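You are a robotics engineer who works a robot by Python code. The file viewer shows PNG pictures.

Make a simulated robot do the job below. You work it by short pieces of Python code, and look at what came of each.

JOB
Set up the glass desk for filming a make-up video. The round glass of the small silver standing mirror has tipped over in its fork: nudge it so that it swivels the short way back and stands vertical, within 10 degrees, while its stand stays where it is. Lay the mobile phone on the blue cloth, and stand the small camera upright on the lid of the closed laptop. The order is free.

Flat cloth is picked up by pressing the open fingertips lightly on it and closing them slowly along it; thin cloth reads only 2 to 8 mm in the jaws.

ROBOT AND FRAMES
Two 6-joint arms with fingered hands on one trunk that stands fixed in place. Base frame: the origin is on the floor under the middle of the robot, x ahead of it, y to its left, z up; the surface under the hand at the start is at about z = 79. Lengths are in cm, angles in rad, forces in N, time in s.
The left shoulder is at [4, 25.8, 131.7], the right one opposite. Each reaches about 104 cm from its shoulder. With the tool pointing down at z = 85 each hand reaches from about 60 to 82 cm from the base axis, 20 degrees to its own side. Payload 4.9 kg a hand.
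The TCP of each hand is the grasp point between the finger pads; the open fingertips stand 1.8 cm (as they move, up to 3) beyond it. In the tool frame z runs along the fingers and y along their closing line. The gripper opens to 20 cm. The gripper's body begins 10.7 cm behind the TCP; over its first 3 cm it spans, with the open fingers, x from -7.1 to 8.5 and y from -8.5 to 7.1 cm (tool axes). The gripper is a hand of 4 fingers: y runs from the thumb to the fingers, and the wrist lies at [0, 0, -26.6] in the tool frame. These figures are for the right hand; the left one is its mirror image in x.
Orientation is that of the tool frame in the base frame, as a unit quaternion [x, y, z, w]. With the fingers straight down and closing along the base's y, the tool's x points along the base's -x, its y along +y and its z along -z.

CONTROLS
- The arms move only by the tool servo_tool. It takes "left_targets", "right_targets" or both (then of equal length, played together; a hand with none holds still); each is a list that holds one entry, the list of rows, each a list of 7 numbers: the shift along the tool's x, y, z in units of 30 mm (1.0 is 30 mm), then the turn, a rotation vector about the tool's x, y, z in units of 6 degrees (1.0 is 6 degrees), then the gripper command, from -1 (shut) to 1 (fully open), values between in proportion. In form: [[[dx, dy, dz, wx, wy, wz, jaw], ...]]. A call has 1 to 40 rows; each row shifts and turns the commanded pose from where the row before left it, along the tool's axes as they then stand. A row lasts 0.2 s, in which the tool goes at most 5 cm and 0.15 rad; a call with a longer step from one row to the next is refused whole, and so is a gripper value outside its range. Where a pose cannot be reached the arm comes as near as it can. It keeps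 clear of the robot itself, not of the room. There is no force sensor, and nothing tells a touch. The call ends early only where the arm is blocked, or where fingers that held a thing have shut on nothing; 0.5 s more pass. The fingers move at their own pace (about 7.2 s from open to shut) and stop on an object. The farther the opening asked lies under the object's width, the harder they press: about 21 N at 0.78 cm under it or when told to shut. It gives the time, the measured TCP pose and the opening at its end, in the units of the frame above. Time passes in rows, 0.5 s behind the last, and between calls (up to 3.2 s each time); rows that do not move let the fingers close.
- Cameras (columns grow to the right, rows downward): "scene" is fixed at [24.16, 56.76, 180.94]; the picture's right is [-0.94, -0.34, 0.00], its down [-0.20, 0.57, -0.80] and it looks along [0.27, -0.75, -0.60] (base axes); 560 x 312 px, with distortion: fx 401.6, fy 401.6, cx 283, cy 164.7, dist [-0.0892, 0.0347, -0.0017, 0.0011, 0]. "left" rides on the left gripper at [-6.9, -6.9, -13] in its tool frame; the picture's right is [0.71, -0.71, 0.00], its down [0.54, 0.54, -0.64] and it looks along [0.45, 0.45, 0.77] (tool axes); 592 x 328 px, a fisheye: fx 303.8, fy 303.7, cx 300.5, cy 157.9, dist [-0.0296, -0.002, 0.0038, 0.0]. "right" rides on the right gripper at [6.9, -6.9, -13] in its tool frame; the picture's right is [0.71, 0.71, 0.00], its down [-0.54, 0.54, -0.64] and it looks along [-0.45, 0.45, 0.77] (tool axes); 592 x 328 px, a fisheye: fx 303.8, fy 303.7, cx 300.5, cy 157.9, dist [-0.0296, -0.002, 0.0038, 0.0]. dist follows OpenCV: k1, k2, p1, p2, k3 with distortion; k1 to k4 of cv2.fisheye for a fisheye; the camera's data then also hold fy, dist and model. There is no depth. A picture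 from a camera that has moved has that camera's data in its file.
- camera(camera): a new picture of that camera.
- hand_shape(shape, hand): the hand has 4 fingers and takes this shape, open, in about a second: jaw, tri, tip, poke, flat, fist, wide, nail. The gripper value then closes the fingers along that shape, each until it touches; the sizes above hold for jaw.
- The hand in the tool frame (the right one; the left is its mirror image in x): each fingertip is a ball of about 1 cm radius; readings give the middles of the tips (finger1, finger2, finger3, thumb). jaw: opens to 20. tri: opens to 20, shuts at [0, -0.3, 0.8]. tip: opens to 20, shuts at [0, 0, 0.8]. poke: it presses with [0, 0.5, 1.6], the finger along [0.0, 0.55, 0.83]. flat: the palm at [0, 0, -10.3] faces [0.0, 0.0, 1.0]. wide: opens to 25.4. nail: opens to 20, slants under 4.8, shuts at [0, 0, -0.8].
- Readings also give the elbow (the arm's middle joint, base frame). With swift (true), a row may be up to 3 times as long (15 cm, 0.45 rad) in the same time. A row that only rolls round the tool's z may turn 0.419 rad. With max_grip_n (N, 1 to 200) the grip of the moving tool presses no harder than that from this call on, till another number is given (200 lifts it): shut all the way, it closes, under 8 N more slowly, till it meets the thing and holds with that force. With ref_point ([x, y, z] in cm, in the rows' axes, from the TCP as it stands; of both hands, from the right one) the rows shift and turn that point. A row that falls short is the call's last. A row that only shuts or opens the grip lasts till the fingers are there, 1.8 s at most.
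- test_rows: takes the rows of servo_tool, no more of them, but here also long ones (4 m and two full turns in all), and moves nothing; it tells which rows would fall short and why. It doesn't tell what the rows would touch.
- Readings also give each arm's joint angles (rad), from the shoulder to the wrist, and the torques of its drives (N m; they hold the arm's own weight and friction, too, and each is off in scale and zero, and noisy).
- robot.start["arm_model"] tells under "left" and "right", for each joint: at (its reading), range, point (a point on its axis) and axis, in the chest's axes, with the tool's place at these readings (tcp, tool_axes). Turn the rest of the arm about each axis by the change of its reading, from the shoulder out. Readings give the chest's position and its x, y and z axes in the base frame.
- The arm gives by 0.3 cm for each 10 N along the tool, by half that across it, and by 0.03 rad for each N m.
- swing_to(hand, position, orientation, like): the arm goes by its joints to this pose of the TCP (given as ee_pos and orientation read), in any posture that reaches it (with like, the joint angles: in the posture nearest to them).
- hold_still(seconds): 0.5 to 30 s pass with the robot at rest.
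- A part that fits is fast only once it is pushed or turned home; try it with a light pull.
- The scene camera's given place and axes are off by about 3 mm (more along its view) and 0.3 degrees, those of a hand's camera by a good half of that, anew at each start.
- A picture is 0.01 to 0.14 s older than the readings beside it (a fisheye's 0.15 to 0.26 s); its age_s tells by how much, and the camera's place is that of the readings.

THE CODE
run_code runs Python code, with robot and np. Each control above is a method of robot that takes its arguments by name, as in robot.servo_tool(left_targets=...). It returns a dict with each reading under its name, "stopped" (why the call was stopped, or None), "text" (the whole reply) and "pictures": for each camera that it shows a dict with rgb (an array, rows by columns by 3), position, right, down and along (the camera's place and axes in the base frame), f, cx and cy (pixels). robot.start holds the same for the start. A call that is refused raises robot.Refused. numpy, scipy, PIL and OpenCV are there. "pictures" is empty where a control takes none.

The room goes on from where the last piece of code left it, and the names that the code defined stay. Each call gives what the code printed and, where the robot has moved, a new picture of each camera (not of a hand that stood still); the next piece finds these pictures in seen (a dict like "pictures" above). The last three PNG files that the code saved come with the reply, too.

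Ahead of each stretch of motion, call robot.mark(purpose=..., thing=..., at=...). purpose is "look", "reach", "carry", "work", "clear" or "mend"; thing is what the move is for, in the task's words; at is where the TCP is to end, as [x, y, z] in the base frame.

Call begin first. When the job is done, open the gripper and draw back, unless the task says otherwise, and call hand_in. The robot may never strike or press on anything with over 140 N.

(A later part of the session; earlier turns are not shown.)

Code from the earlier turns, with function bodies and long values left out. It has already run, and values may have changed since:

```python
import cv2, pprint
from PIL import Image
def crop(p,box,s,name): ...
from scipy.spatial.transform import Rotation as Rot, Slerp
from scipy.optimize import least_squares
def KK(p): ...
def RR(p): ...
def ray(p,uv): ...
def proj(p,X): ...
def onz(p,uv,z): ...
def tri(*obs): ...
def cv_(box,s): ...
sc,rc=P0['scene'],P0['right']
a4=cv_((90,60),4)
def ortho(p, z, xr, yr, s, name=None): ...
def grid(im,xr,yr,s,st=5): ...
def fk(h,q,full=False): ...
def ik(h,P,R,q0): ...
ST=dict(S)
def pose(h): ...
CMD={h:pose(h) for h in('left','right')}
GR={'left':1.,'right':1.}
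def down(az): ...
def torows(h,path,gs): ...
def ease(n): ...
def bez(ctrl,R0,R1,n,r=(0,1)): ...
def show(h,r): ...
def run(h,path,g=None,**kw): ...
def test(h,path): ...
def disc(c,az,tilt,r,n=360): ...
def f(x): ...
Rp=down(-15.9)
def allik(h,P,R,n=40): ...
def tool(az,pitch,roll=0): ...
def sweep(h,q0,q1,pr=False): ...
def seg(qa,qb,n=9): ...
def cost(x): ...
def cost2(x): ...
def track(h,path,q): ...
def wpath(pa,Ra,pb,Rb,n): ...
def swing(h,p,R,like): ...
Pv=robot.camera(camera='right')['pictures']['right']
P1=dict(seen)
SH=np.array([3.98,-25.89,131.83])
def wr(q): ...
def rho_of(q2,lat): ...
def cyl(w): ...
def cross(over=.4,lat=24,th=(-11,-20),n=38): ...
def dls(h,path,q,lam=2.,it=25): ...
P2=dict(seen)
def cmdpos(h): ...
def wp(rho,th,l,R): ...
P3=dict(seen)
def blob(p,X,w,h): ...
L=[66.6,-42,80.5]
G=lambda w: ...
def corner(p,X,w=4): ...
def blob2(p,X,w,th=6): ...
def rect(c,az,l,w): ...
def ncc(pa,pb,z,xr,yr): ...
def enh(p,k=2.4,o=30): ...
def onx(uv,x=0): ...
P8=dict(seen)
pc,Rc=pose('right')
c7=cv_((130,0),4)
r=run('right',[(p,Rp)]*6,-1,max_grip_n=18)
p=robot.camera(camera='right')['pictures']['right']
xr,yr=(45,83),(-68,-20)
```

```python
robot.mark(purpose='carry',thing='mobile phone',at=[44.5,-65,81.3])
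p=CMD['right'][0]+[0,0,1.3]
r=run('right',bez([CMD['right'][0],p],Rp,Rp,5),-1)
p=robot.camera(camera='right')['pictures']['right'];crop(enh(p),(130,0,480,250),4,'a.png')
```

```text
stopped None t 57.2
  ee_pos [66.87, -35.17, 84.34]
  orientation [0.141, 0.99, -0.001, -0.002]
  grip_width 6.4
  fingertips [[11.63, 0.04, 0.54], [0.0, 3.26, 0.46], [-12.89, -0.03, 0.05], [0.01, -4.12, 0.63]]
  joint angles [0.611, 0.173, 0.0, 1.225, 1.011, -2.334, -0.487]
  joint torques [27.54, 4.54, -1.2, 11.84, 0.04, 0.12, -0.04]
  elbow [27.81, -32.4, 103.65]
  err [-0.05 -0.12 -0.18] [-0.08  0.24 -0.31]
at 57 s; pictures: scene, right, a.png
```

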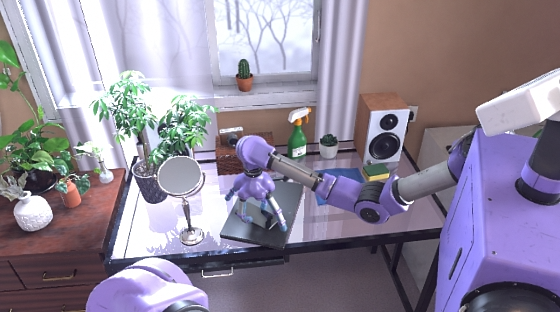

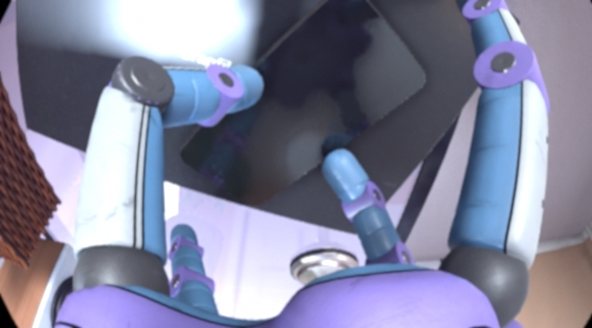

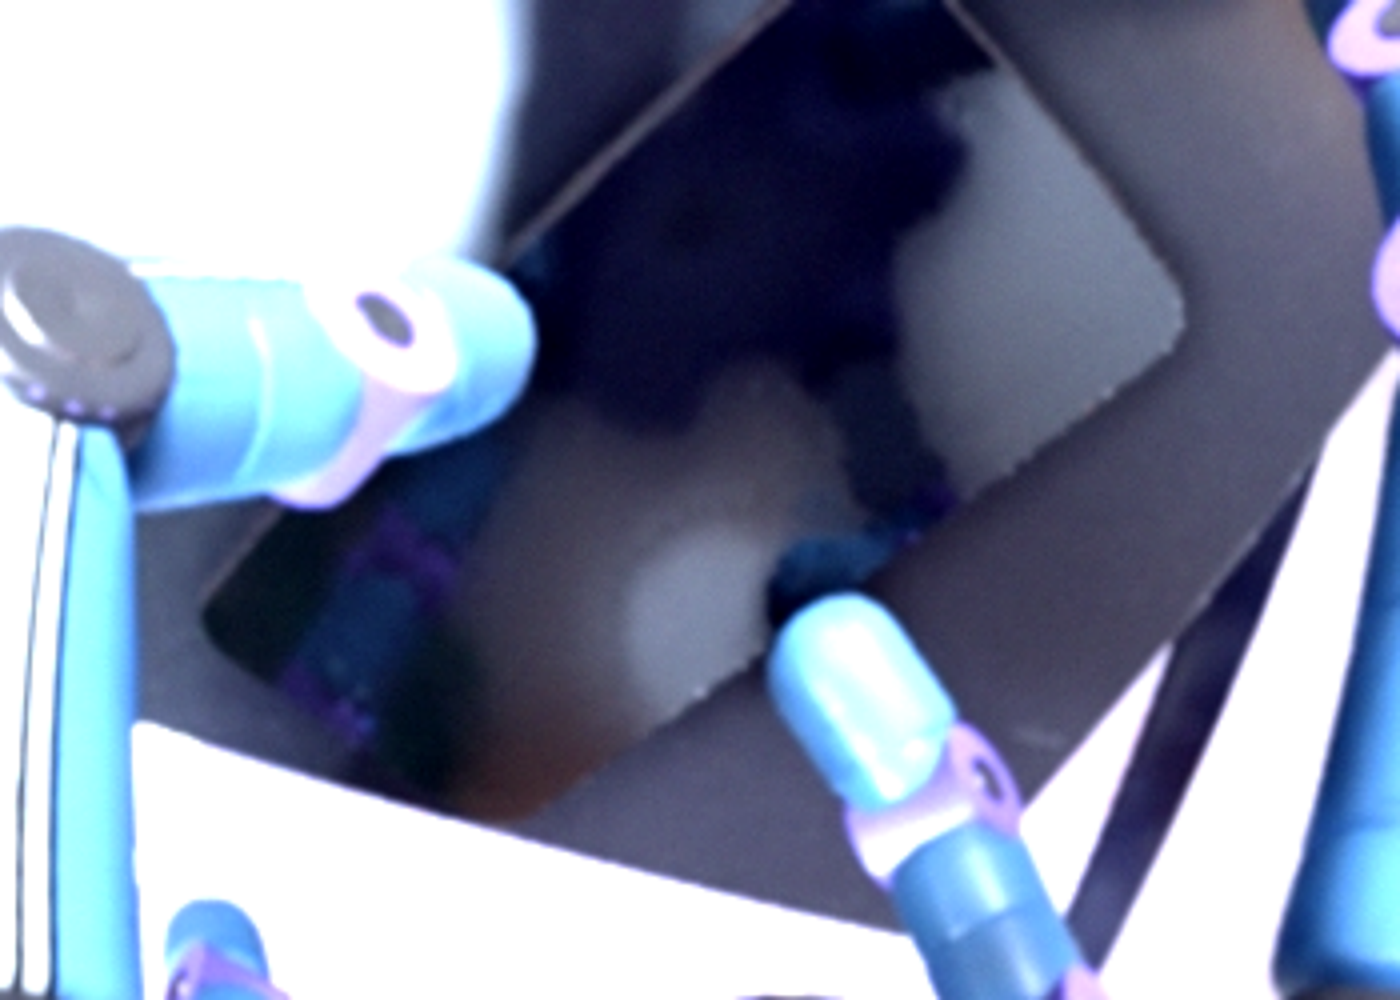

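```python
P9=dict(seen);pc,Rc=pose('right')
E=np.array([Rc.T@(onz(P9['right'],c7(*u),82.05)-pc) for u in[(640,738),(1110,392),(240,555),(740,45),(1070,140),(290,695)]]);print(E)
cy=E[:4,1].mean();cx=E[4,0]-7.45;cen=pc+Rc@[cx,cy,0];print(cen)
robot.mark(purpose='mend',thing='mobile phone',at=[float(cen[0]),float(cen[1]),83.2])
p=np.r_[cen[:2]+[.04,.08],84.5]
r=run('right',[CMD['right']]*2,G(8.1))
p[2]=83.16
r=run('right',bez([CMD['right'][0],np.r_[p[:2],84.3],p],Rp,Rp,4),G(8.1))
r=run('right',[(p,Rp)],-1,max_grip_n=10)
```

```text
[[-4.35  3.27  2.27]
 [ 5.69  3.27  2.3 ]
 [-6.05 -4.2   2.28]
 [ 5.16 -4.17  2.32]
 [ 7.54 -0.31  2.32]
 [-8.08 -1.85  2.26]]
[ 66.66 -35.58  84.34]
stopped None t 58.4
  ee_pos [66.8, -35.02, 84.42]
  orientation [0.141, 0.99, -0.001, -0.002]
  grip_width 8.14
  fingertips [[14.57, -0.02, -1.24], [-0.03, 5.04, 0.83], [-14.62, 0.02, -1.3], [-0.06, -5.01, 0.88]]
  joint angles [0.611, 0.173, 0.0, 1.225, 1.012, -2.335, -0.485]
  joint torques [25.27, 4.21, -1.19, 11.78, -0.07, 0.1, -0.13]
  elbow [27.77, -32.23, 103.61]
  err [-0.12  0.03 -0.1 ] [-0.08  0.24 -0.31]
stopped None t 59.5
  ee_pos [66.62, -35.51, 83.32]
  orientation [0.141, 0.99, 0.0, -0.001]
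  grip_width 8.16
  fingertips [[14.57, -0.02, -1.24], [-0.03, 5.04, 0.83], [-14.62, 0.02, -1.3], [0.03, -5.09, 0.91]]
  joint angles [0.6, 0.178, 0.0, 1.211, 0.988, -2.293, -0.518]
  joint torques [24.4, 3.22, -1.17, 10.33, -0.09, 0.25, -0.07]
  elbow [27.24, -32.3, 103.38]
  err [-0.08 -0.01  0.16] [ 0.02  0.11 -0.31]
stopped None t 61.2
  ee_pos [66.65, -35.49, 83.3]
  orientation [0.141, 0.99, 0.0, -0.001]
  grip_width 6.89
  fingertips [[13.09, 0.03, -0.29], [0.0, 4.17, 0.84], [-13.06, 0.08, -0.25], [0.03, -4.56, 0.76]]
  joint angles [0.6, 0.178, 0.0, 1.211, 0.988, -2.292, -0.518]
  joint torques [23.48, 3.94, -1.16, 10.53, -0.15, -0.2, -0.07]
  elbow [27.49, -32.55, 103.58]
  err [-0.05  0.01  0.14] [ 0.02  0.11 -0.31]
at 61 s; pictures: scene, right
```

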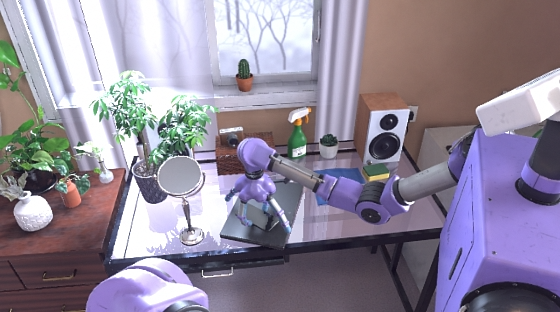

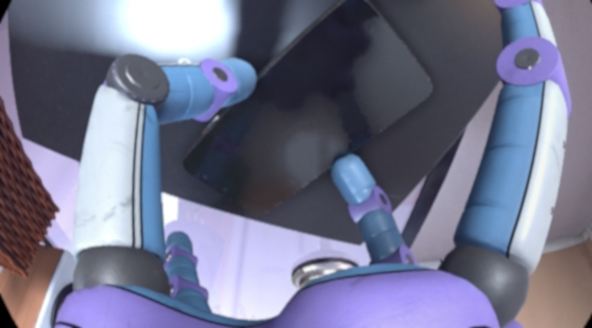

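```python
robot.mark(purpose='carry',thing='mobile phone',at=[44.5,-65,81.3])
p=CMD['right'][0].copy()
r=run('right',[(p+[0,0,dz],Rp) for dz in(0,0,0,.05,.12,.22,.35,.55,.85,1.2,1.45,1.55)],-1,max_grip_n=18)
p=robot.camera(camera='right')['pictures']['right'];crop(enh(p),(130,0,480,250),4,'a.png')
crop(robot.camera(camera='scene')['pictures']['scene'],(210,170,310,255),12,'c.png')
```

```text
stopped None t 64.2
  ee_pos [66.55, -35.47, 84.58]
  orientation [0.141, 0.99, -0.001, -0.002]
  grip_width 6.23
  fingertips [[11.59, 0.07, 0.64], [0.01, 3.35, 0.54], [-11.57, -0.1, 0.6], [-0.09, -3.98, 0.66]]
  joint angles [0.607, 0.182, 0.0, 1.236, 1.028, -2.347, -0.478]
  joint torques [26.48, 4.53, -0.93, 12.53, 0.11, 0.01, -0.09]
  elbow [27.45, -32.68, 103.35]
  err [-0.15  0.03 -0.13] [-0.08  0.24 -0.31]
at 64 s; pictures: scene, right, a.png, c.png
```

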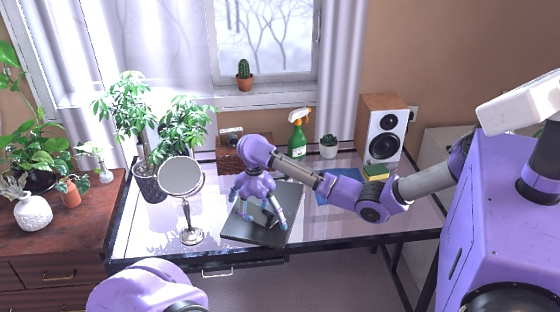

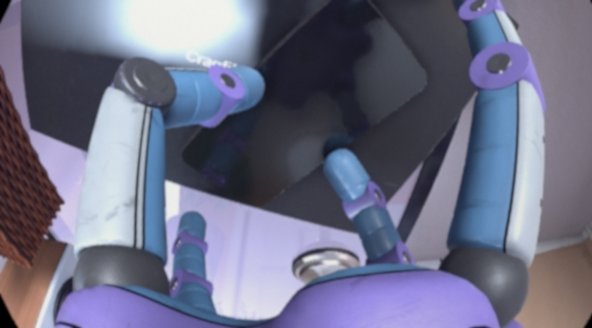

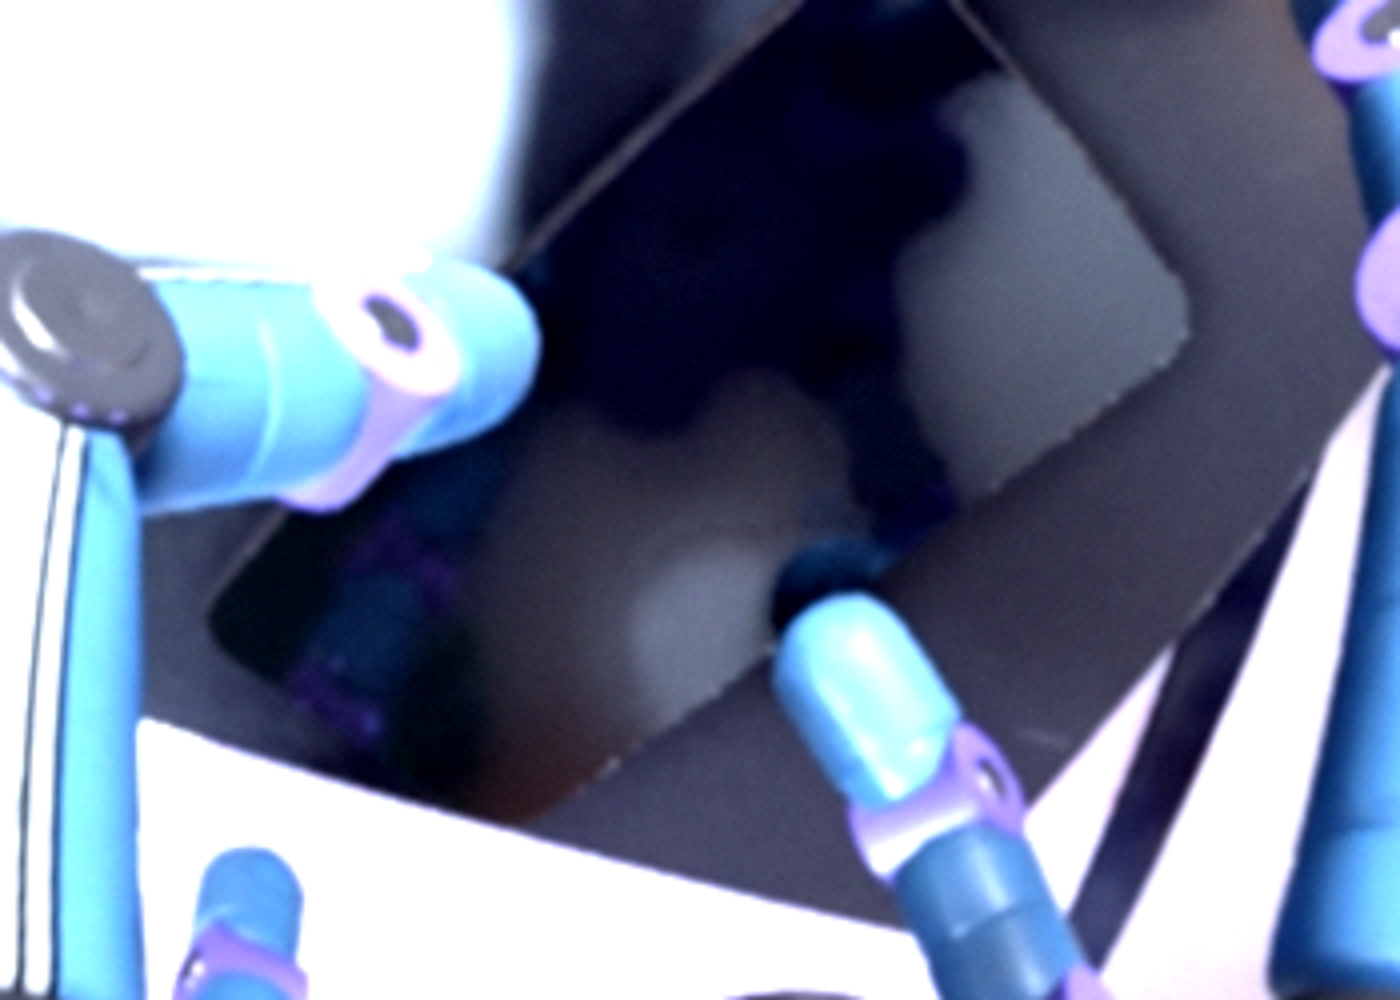

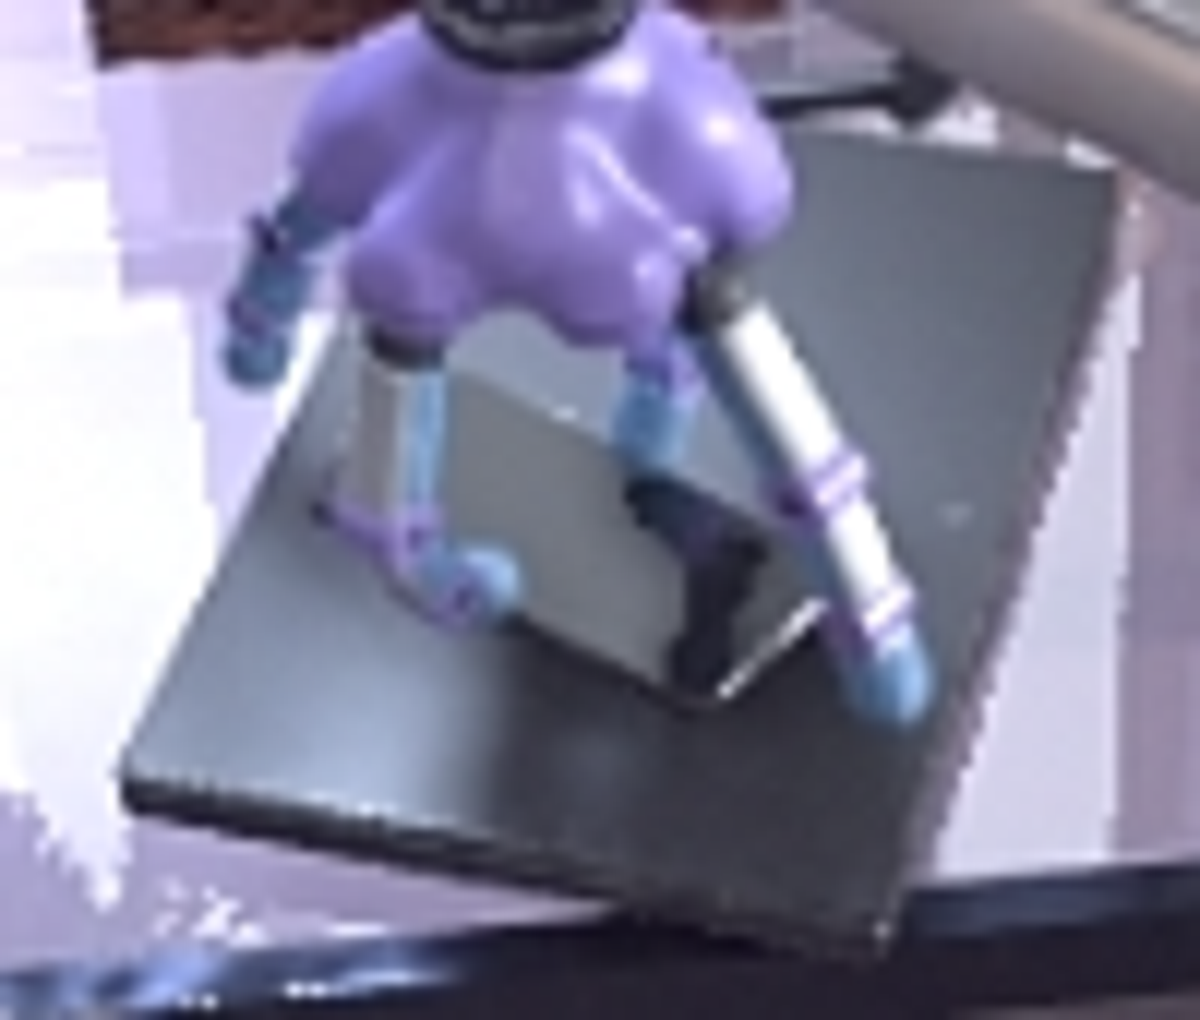

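```python
p0_=CMD['right'][0]
pa=bez([p0_,p0_+[-2,-2.5,1.2],[50,-58,85.2],[44.4,-65.4,86],[44.4,-65.4,82.8]],Rp,Rp,26)
print(np.array([p for p,_ in pa[::2]]));t=test('right',pa)
if 'every row' in t['text']: r=run('right',pa,-1)
```

```text
[[ 66.61 -35.61  84.76]
 [ 65.89 -36.55  84.98]
 [ 64.45 -38.47  85.18]
 [ 62.29 -41.36  85.33]
 [ 59.95 -44.5   85.41]
 [ 57.62 -47.64  85.44]
 [ 55.29 -50.78  85.44]
 [ 52.96 -53.92  85.4 ]
 [ 50.63 -57.06  85.3 ]
 [ 48.3  -60.19  85.1 ]
 [ 46.15 -63.06  84.68]
 [ 44.79 -64.88  83.92]
 [ 44.4  -65.39  82.95]]
every row is in reach
right fingertips at the last pose, as now bent (base frame): [[33.1, -62.2, 82.1], [45.2, -62.1, 82.0], [55.4, -68.6, 82.0], [43.2, -69.2, 81.9]]
stopped None t 69.7
  ee_pos [44.45, -65.34, 82.72]
  orientation [0.141, 0.99, 0.0, -0.002]
  grip_width 6.23
  fingertips [[11.59, 0.07, 0.64], [0.01, 3.35, 0.54], [-11.57, -0.1, 0.6], [-0.09, -3.98, 0.66]]
  joint angles [-0.117, 1.154, 0.0, 1.501, 1.686, -1.716, -0.829]
  joint torques [13.24, 23.76, -1.23, 4.59, -0.13, 0.03, -0.01]
  elbow [5.57, -60.0, 116.23]
  err [ 0.05  0.06 -0.08] [ 0.03  0.23 -0.31]
at 70 s; pictures: scene, right
```

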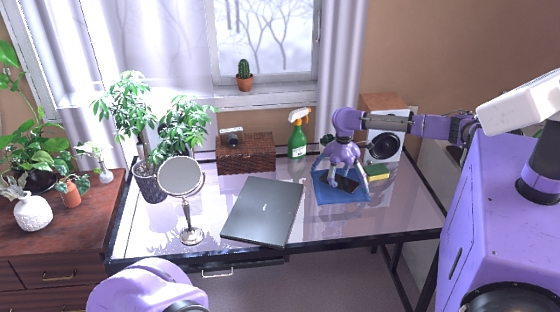

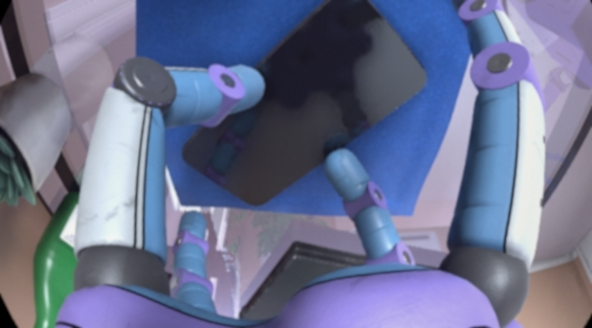

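```python
P10=dict(seen)
print(tri((P10['right'],(412,215)),(rc,(247.1,25.4))),tri((P10['right'],(178,206)),(rc,(165.9,41.6))))
r=run('right',bez([CMD['right'][0],[44.3,-65.5,81.45]],Rp,Rp,5),-1)
```

```text
(array([ 48.62, -51.76,  79.49]), [array([-0.07,  0.05]), array([ 0.02, -0.04])]) (array([ 57.32, -70.2 ,  79.49]), [array([ 1.77, -0.41]), array([-0.66,  0.2 ])])
stopped None t 71.0
  ee_pos [44.24, -65.51, 81.65]
  orientation [0.14, 0.99, -0.003, -0.002]
  grip_width 6.25
  fingertips [[11.59, 0.07, 0.64], [0.01, 3.35, 0.54], [-11.57, -0.1, 0.6], [-0.09, -3.98, 0.66]]
  joint angles [-0.11, 1.127, 0.0, 1.491, 1.656, -1.716, -0.838]
  joint torques [8.3, 20.52, -1.1, 2.24, -0.36, 0.32, -0.13]
  elbow [5.38, -59.37, 115.27]
  err [-0.06 -0.01  0.2 ] [-0.31  0.27 -0.2 ]
at 71 s; pictures: scene, right
```

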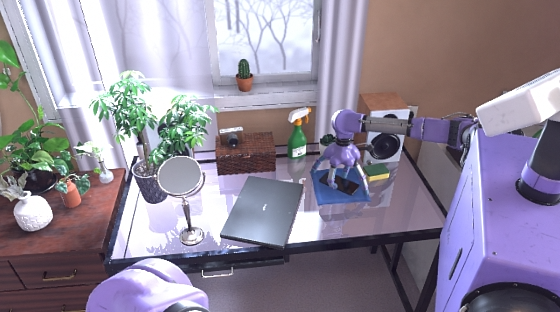

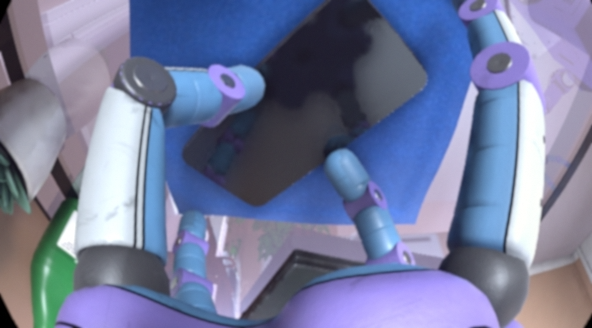

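```python
cc=cv_((130,150),16);cs=cv_((210,120),20);c1=cv_((0,0),3)
# correct the scene camera with points measured by the hand camera
pts=[([78.6,-56.9,81.05],a4(635,463)),([56.9,-59.1,81.05],a4(853,497)),([53.6,-27,81.05],a4(775,748)),([75.45,-24.6,81.05],a4(521,703)),([66.3,-41.8,81.05],blob(sc,L,4,6)),([48.7,-51.76,79.4],a4(915,582)),([57.4,-70.3,79.4],a4(881,446))]
def adj(p,x):
    q=dict(p);R=Rot.from_rotvec(np.radians(x[3:])).as_matrix();q['position']=p['position']+x[:3]
    for k in('right','down','along'): q[k]=R@p[k]
    return q
s=least_squares(lambda x:np.r_[np.concatenate([(proj(adj(sc,x),X)[0]-u)/.5 for X,u in pts]),x[:3]/.4,x[3:]/.3],np.zeros(6));XS=s.x;print(XS,s.fun[:14]*.5);sc2=adj(sc,XS)
for n,u,v in[('near top',(655,165),(205,365)),('far top',(190,220),(505,785)),('dial',(590,165),(250,480)),('btn',(235,218),(440,720)),('lens front',(470,455),(625,400)),('near bot',(672,432),(345,130))]:
    print(n,*tri((sc2,cs(*u)),(rc,cc(*v))))
print(tri((sc2,cs(655,165)),(rc,cc(205,365)),(P1['right'],c1(40,605))),tri((sc2,cs(672,432)),(rc,cc(345,130)),(P1['right'],c1(90,480))))
b4=cv_((100,0),4)
for n,u,v in[('box fr top',(742,368),(247,450)),('box fr bot',(741,442),(298,378)),('box fl bot',(514,460),(408,650)),('mirror c',(358,463),(877,1003))]: print(n,*tri((sc2,a4(*u)),(rc,b4(*v))))
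crop(P1['right'],(0,0,200,300),5,'a.png');crop(rc,(120,80,300,328),6,'b.png');crop(sc,(130,70,290,190),9,'c.png')
```

```text
[ 0.17 -0.57 -0.08 -0.04  0.02 -0.21] [ 0.75  0.78  0.02  0.64 -0.02 -0.56 -0.04 -0.88 -0.08  0.81 -0.38 -0.53 -0.19 -0.25]
near top [ 85.65 -68.23  95.38] [array([0.15, 0.33]), array([-0.28,  0.5 ])]
far top [ 93.36 -62.84  95.69] [array([0.1 , 0.28]), array([-0.21,  0.38])]
dial [ 86.6  -66.97  96.21] [array([-0.19, -0.3 ]), array([ 0.26, -0.48])]
btn [ 93.17 -64.3   94.91] [array([0.11, 0.28]), array([-0.22,  0.39])]
lens front [ 87.08 -61.88  92.17] [array([0.02, 0.09]), array([-0.07,  0.12])]
near bot [ 85.66 -67.99  89.29] [array([-0.1, -0.1]), array([ 0.09, -0.19])]
(array([ 85.8 , -68.13,  95.23]), [array([-0.27,  0.69]), array([0.27, 0.62]), array([-2.4 ,  0.11])]) (array([ 85.64, -67.65,  89.42]), [array([-0.4 ,  0.08]), array([1.06, 0.38]), array([-2.79, -1.  ])])
box fr top [ 70.78 -65.84  88.86] [array([0.02, 0.07]), array([-0.05,  0.1 ])]
box fr bot [ 71.07 -65.91  79.48] [array([-0.09, -0.05]), array([ 0.06, -0.14])]
box fl bot [ 91.77 -55.33  79.5 ] [array([-0.06, -0.03]), array([ 0.02, -0.07])]
mirror c [ 85.14 -21.95 105.92] [array([-0.04, -0.  ]), array([-0.  , -0.03])]
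at 71 s; pictures: a.png, b.png, c.png
```

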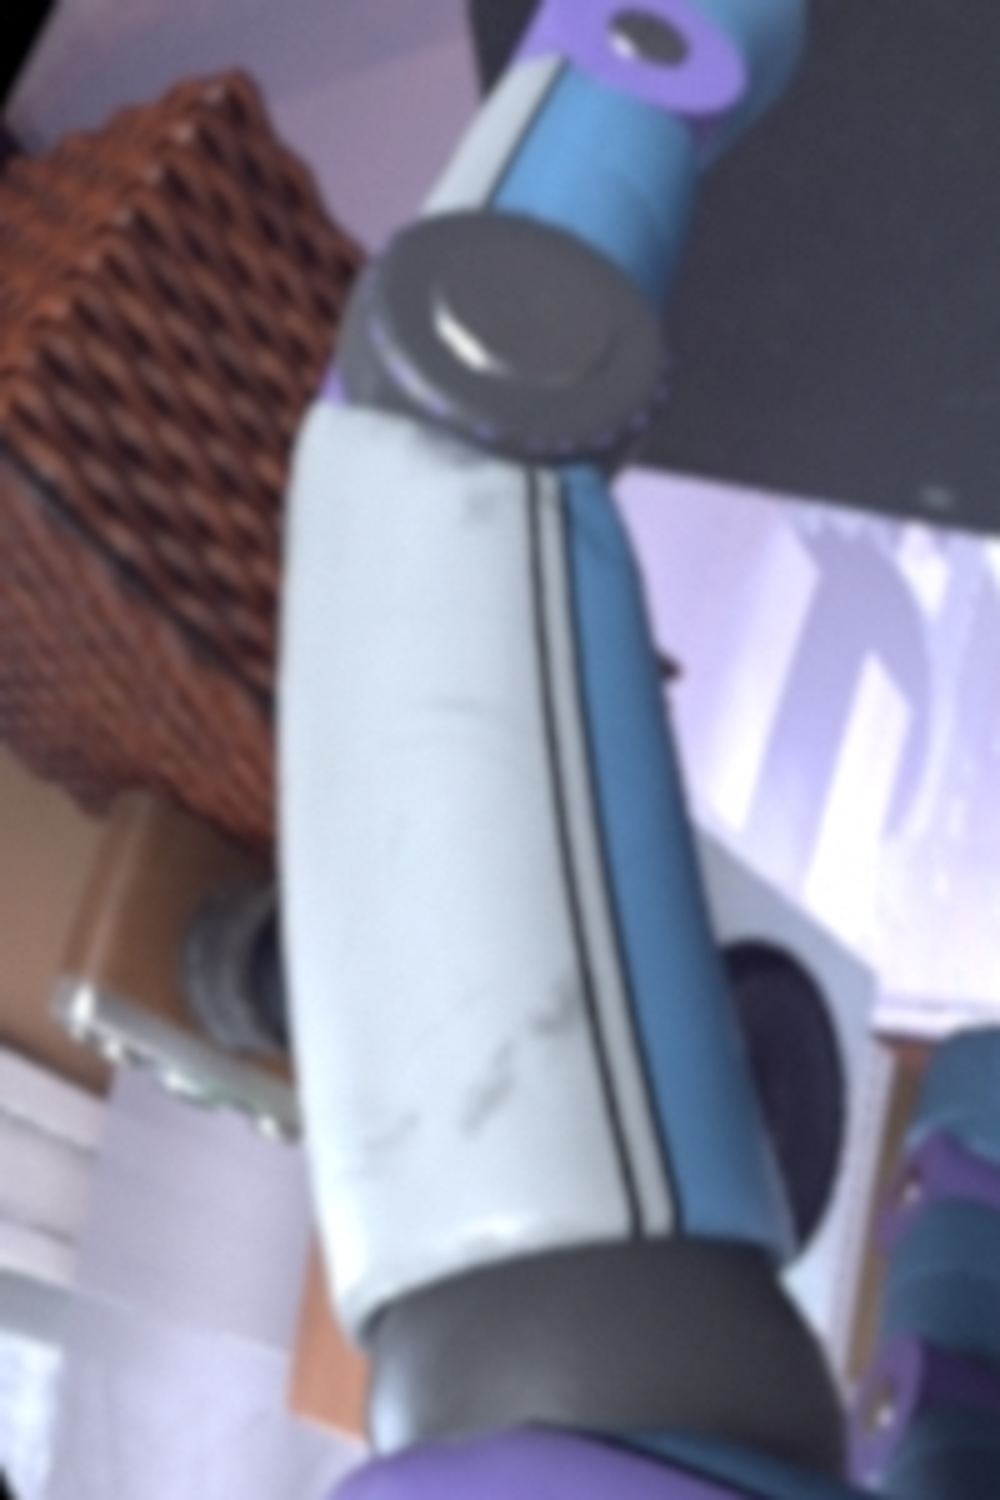

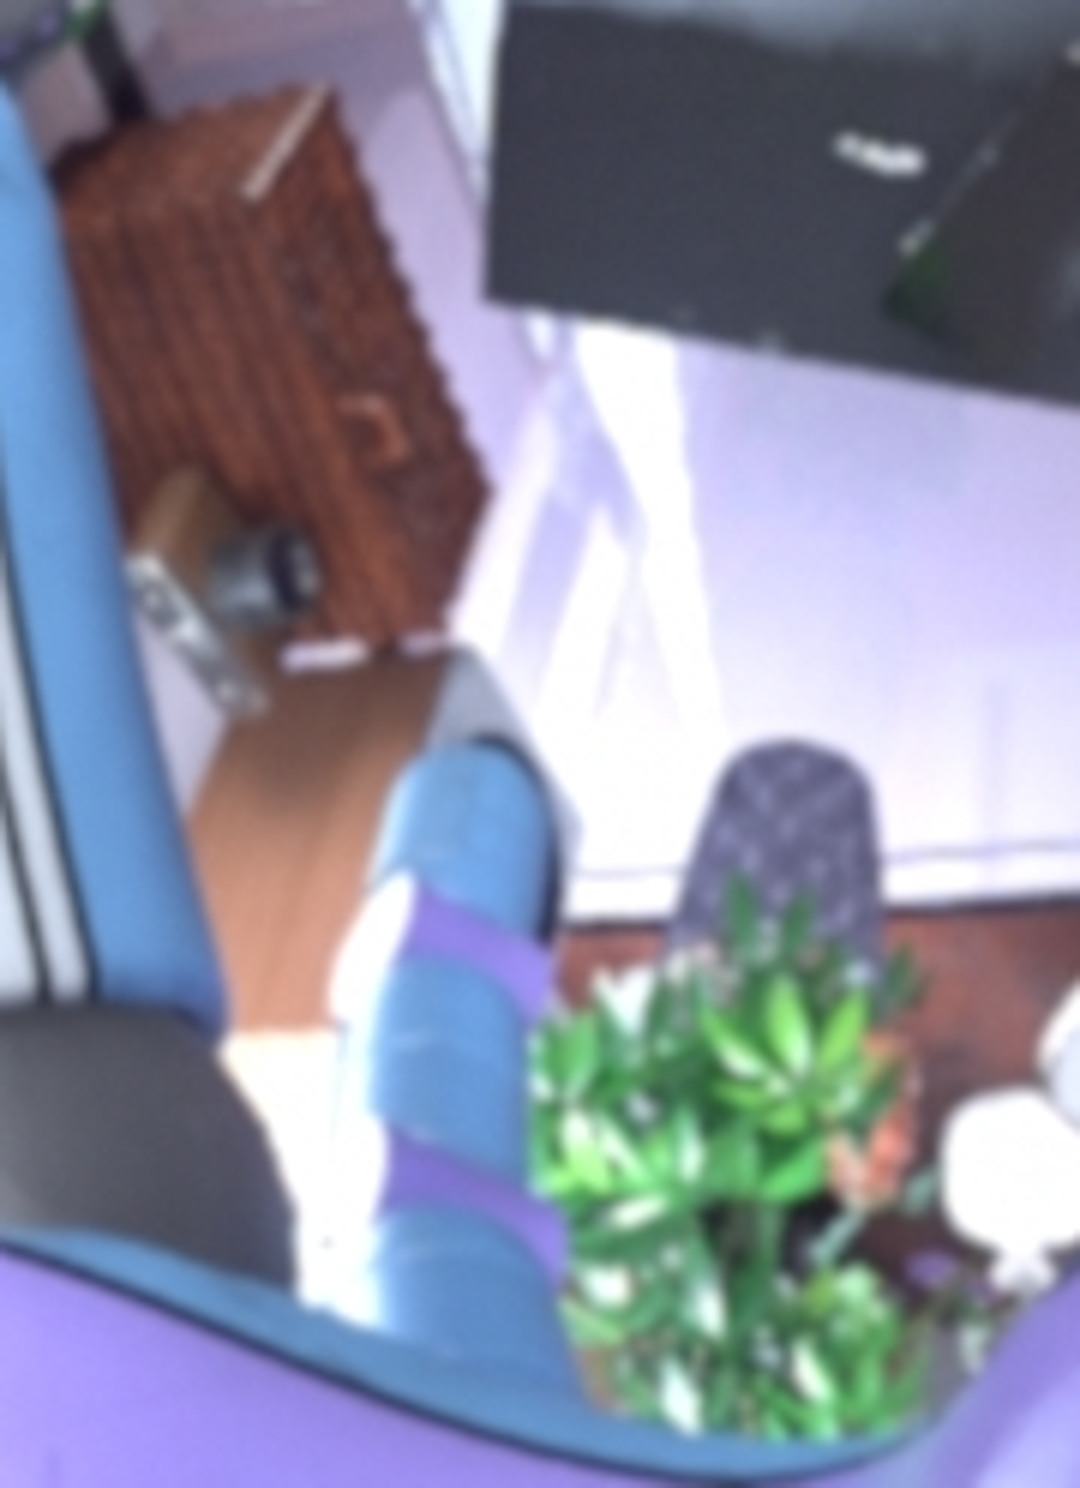

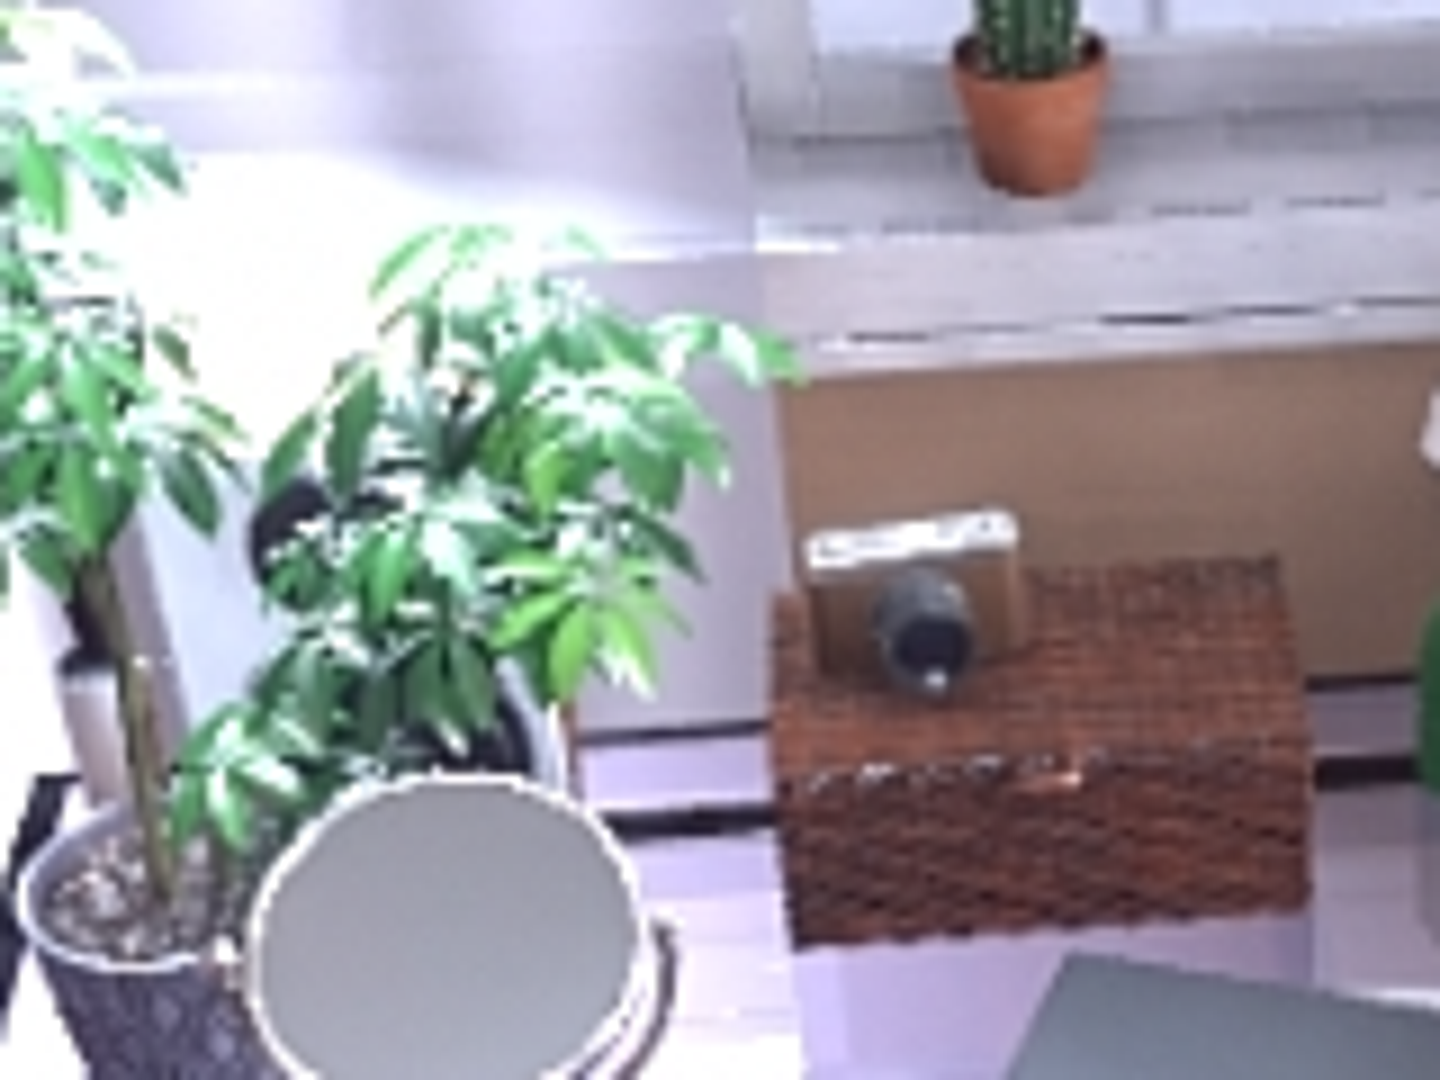

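```python
c9=cv_((130,70),9);b6=cv_((120,80),6)
for u in[(800,375),(725,480),(650,690),(590,600),(690,630)]:
    best=sorted([(np.abs(np.concatenate(tri((sc2,c9(*u)),(rc,b6(*v)))[1])).max(),v) for v in[(740,878),(800,900),(790,1075),(925,1000),(860,980),(700,1010),(600,990),(620,1215),(545,1040)]])[:2]
    print(u,[(round(e,1),v,tri((sc2,c9(*u)),(rc,b6(*v)))[0]) for e,v in best])
CC=np.array([89.55,-65.5,89.2]);CAZ=34.8
def camgrasp(az,pitch,roll=135,h=4.2,deep=.2,CC=CC,CAZ=CAZ,half=5.7):
    R=tool(az,pitch,roll);a_=np.array([np.cos(np.radians(CAZ)),np.sin(np.radians(CAZ)),0]);dn=R@np.array([-1,-1,0])/2**.5
    mid=CC+[0,0,h]+R[:,2]*(half*(R[:,2]@a_)+deep)
    return mid-half*dn-.8*R[:,2],R
for az in(-38,-41,-44,-47):
    print(az,[(pt,round(np.linalg.norm((lambda p,R:p-26.6*R[:,2])(*camgrasp(az,pt))-SH),1)) for pt in(6,10,14,18,22)])
print([ (q,round(np.linalg.norm(wr([0,0,0,q,0,0,0])-SH),2)) for q in(.035,.1,.2,.3,.4,.5)])
pg,Rg=camgrasp(-43,13);print(pg,allik('right',pg,Rg,25))
```

```text
(800, 375) [(np.float64(2.9), (545, 1040), array([ 83.2 , -46.65, 114.36])), (np.float64(5.7), (620, 1215), array([ 81.45, -42.66, 118.96]))]
(725, 480) [(np.float64(2.4), (545, 1040), array([ 87.15, -46.32, 110.65])), (np.float64(2.8), (600, 990), array([ 85.96, -45.09, 110.18]))]
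(650, 690) [(np.float64(0.9), (860, 980), array([ 84.55, -35.67, 107.56])), (np.float64(1.7), (925, 1000), array([ 83.09, -33.57, 109.05]))]
(590, 600) [(np.float64(0.2), (790, 1075), array([ 87.71, -37.28, 110.05])), (np.float64(1.0), (700, 1010), array([ 90.03, -40.88, 106.99]))]
(690, 630) [(np.float64(3.5), (860, 980), array([ 82.64, -36.24, 109.56])), (np.float64(3.9), (700, 1010), array([ 86.25, -40.81, 107.91]))]
-38 [(6, np.float64(76.5)), (10, np.float64(76.4)), (14, np.float64(76.5)), (18, np.float64(76.7)), (22, np.float64(77.1))]
-41 [(6, np.float64(76.7)), (10, np.float64(76.6)), (14, np.float64(76.6)), (18, np.float64(76.8)), (22, np.float64(77.2))]
-44 [(6, np.float64(76.9)), (10, np.float64(76.8)), (14, np.float64(76.8)), (18, np.float64(77.0)), (22, np.float64(77.4))]
-47 [(6, np.float64(77.3)), (10, np.float64(77.1)), (14, np.float64(77.1)), (18, np.float64(77.3)), (22, np.float64(77.6))]
[(0.035, np.float64(77.21)), (0.1, np.float64(77.34)), (0.2, np.float64(77.37)), (0.3, np.float64(77.22)), (0.4, np.float64(76.87)), (0.5, np.float64(76.33))]
[ 90.9  -66.76  98.82] [array([ 0.96,  0.32,  0.  ,  0.43,  1.81,  0.53, -1.02]), array([ 0.96,  0.31,  0.  ,  0.43, -1.06, -0.53,  2.39])]
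at 71 s; pictures: none, as the robot has not moved
```

```python
def gmask(p,d):
    i=np.asarray(p['rgb']).astype(int);m=((i[...,1]>i[...,0]+12)&(i[...,1]>i[...,2]+4)).astype('uint8')
    return cv2.dilate(cv2.morphologyEx(m,cv2.MORPH_CLOSE,np.ones((5,5))),np.ones((d,d)))
hm=np.zeros((328,592),'uint8')
for poly in([(105,0),(165,0),(135,90),(168,270),(60,300),(55,80)],[(435,0),(495,0),(548,90),(530,300),(438,270),(472,90)],[(183,203),(212,203),(215,328),(168,328)],[(388,203),(425,203),(428,280),(390,280)],[(50,328),(70,280),(270,315),(320,275),(530,262),(545,328)]): cv2.fillPoly(hm,[np.array(poly)],1)
Vx=np.stack(np.meshgrid(np.arange(72,112,.7),np.arange(-62,-18,.7),np.arange(92,128,.7)),-1).reshape(-1,3);ok=np.ones(len(Vx),bool);cnt=np.zeros(len(Vx))
for p,hand in[(sc2,0),(rc,1),(Pv,1),(P1['right'],1),(P2['right'],1),(P3['right'],1)]:
    m=gmask(p,3 if not hand else 5);uv=np.round(proj(p,Vx)).astype(int);H,W=m.shape;ins=(uv[:,0]>=0)&(uv[:,0]<W)&(uv[:,1]>=0)&(uv[:,1]<H);u=np.clip(uv[:,0],0,W-1);v=np.clip(uv[:,1],0,H-1)
    vis=ins&~((hm[v,u]>0)&bool(hand));ok&=~vis|(m[v,u]>0);cnt+=vis
LEAF=Vx[ok&(cnt>=2)];L3=Vx[ok&(cnt>=3)];print(len(LEAF),L3.min(0),L3.max(0))
im=np.full((800,1700,3),255,'uint8')
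for Lf,rad in((LEAF,1),(L3,3)):
  for X in Lf[np.argsort(-Lf[:,2])]:
    c=int((X[2]-92)/36*255);cv2.circle(im,(int((-18-X[1])*18),int((112-X[0])*18)),rad,(255-c,c,0),-1);cv2.circle(im,(850+int((-18-X[1])*18),int((128-X[2])*18)),rad,(0,120,0),-1)
im[:720,:792]=grid(im[:720,:792],(72,112),(-62,-18),18);im[:648,850:1642]=grid(im[:648,850:1642],(92,128),(-62,-18),18)
Image.fromarray((im*.7).astype('uint8')).save('a.png');crop(Pv,(0,0,300,220),5,'b.png')
```

```text
19684 [ 79.  -43.8  93.4] [111.9 -27.7 122.8]
at 71 s; pictures: a.png, b.png
```

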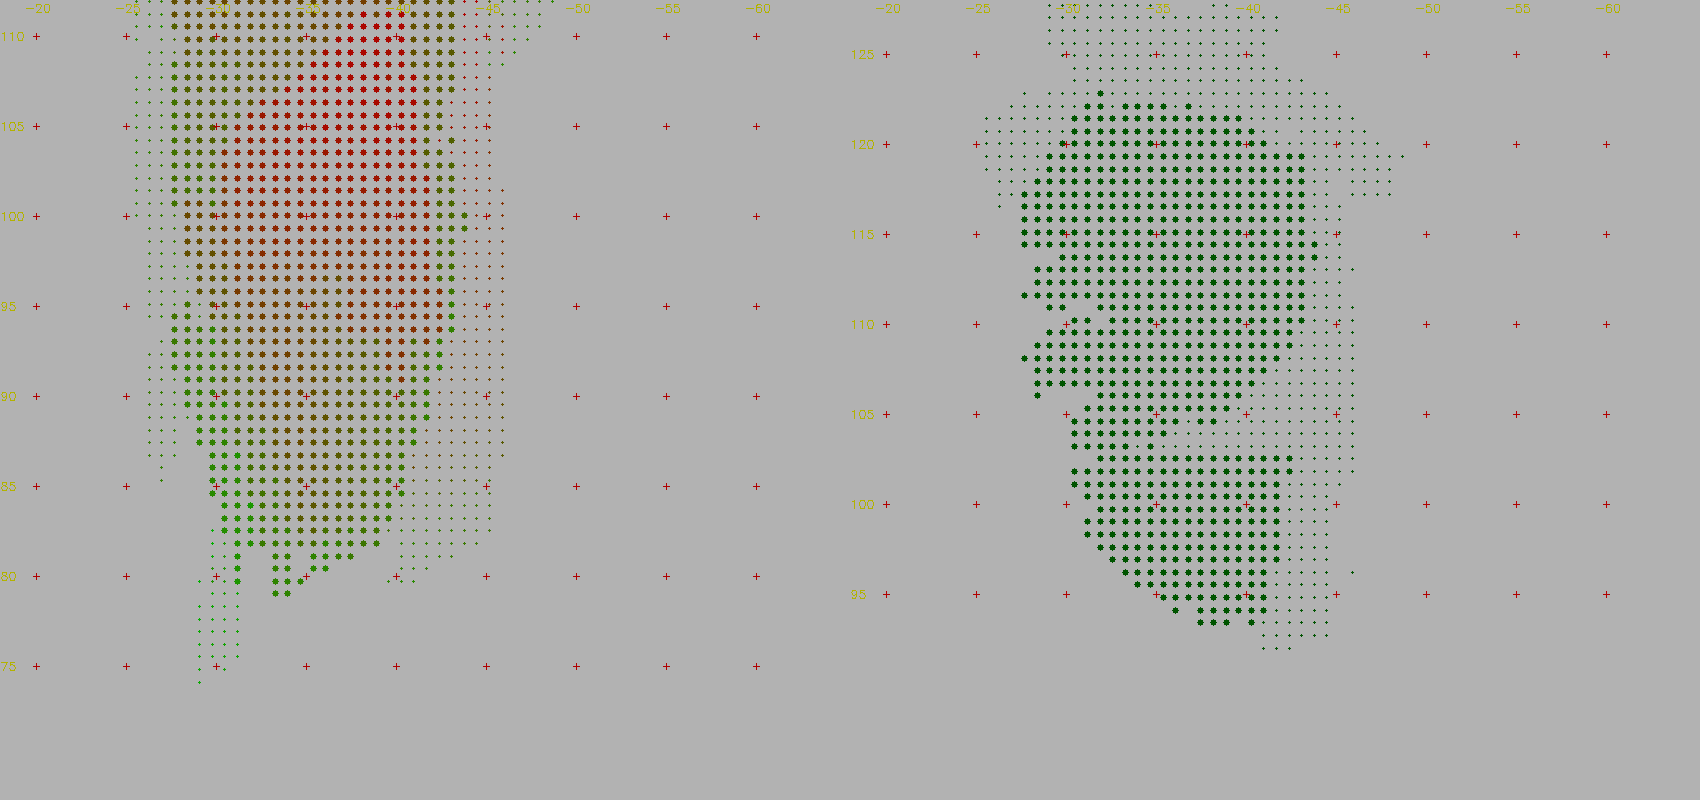

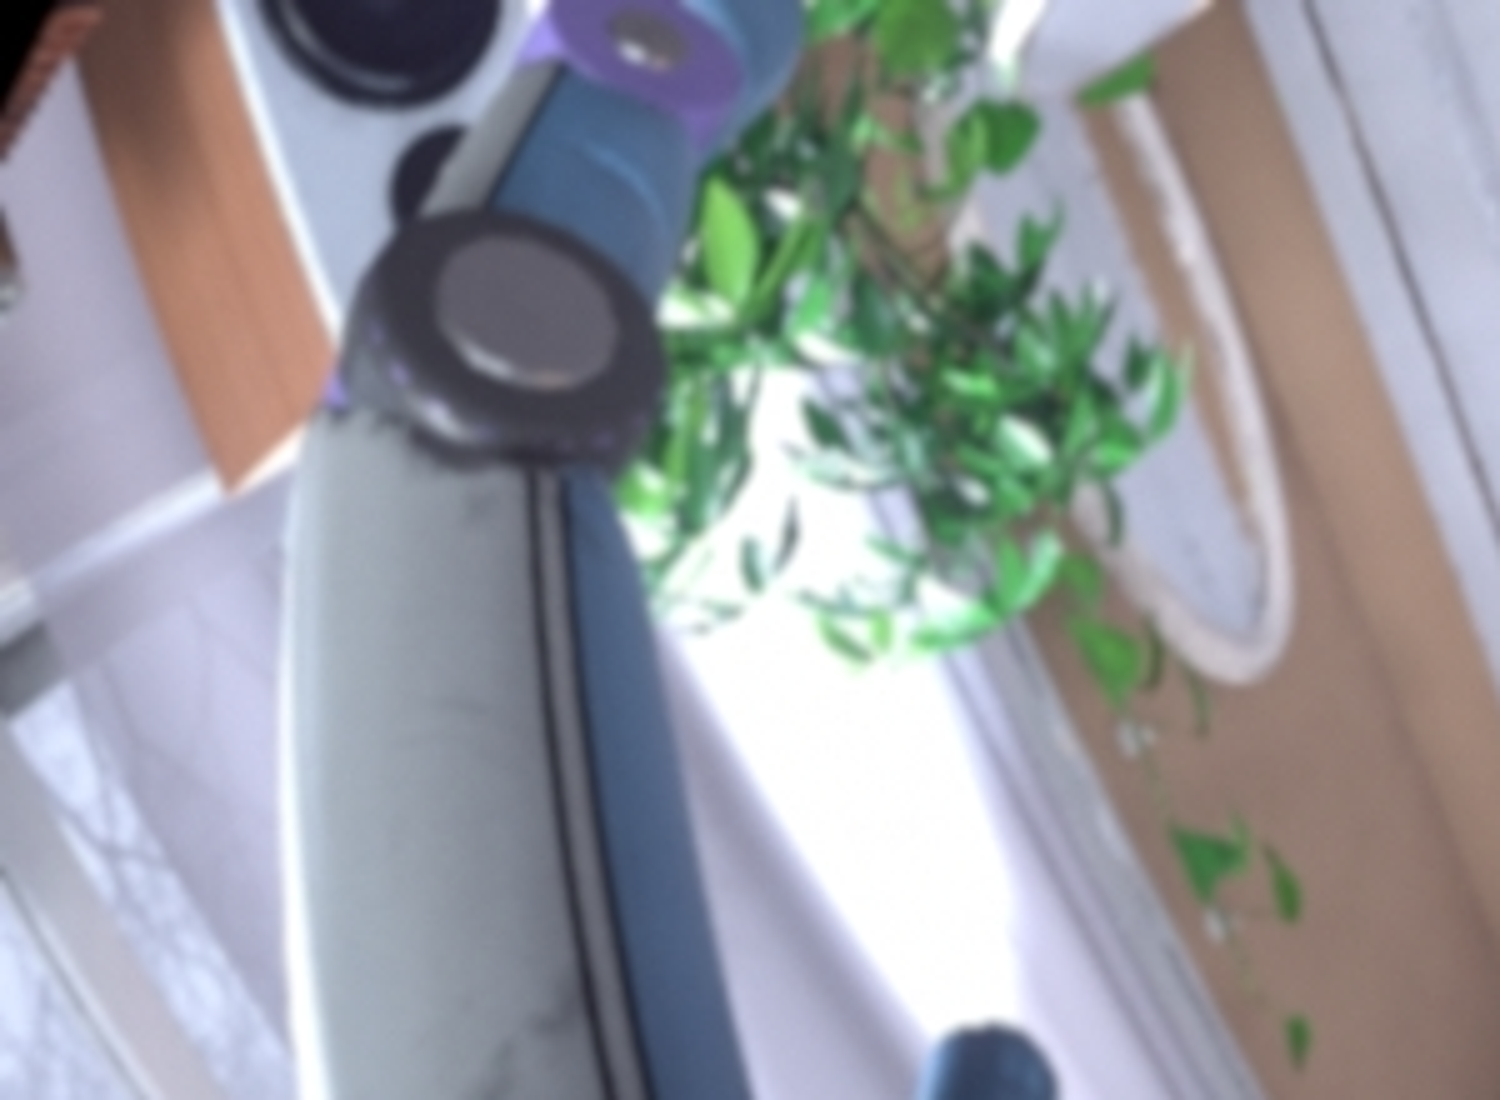

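```python
robot.mark(purpose='clear',thing='mobile phone',at=[45.5,-65,85.5])
p=CMD['right'][0]+[0,0,.4]
r=run('right',[(p,Rp)]*2,[-1,G(8.6)])
r=run('right',bez([p,p+[0,0,2],[45.5,-65,85.5]],Rp,Rp,5))
r=robot.hand_shape(shape='jaw',hand='right');ST.update(r);GR['right']=1
```

```text
stopped None t 72.4
  ee_pos [44.07, -65.5, 81.69]
  orientation [0.14, 0.99, 0.0, -0.001]
  grip_width 8.68
  fingertips [[14.52, -0.01, -1.29], [0.03, 5.31, 0.79], [-14.5, -0.03, -1.35], [0.02, -5.27, 0.8]]
  joint angles [-0.117, 1.131, 0.0, 1.489, 1.662, -1.709, -0.843]
  joint torques [11.55, 24.14, -1.25, 4.15, 0.03, 0.14, -0.09]
  elbow [5.32, -59.54, 115.38]
  err [-0.23  0.   -0.16] [ 0.02  0.11 -0.2 ]
stopped None t 73.8
  ee_pos [45.39, -64.94, 85.32]
  orientation [0.14, 0.99, 0.0, -0.001]
  grip_width 8.69
  fingertips [[14.52, -0.01, -1.29], [0.03, 5.31, 0.79], [-14.5, -0.03, -1.35], [0.02, -5.27, 0.8]]
  joint angles [-0.075, 1.169, 0.0, 1.524, 1.728, -1.785, -0.777]
  joint torques [12.51, 22.97, -1.2, 3.39, 0.03, -0.02, -0.13]
  elbow [6.21, -60.23, 116.66]
  err [-0.11  0.06 -0.18] [ 0.02  0.11 -0.2 ]
at 75 s; pictures: scene, right
```

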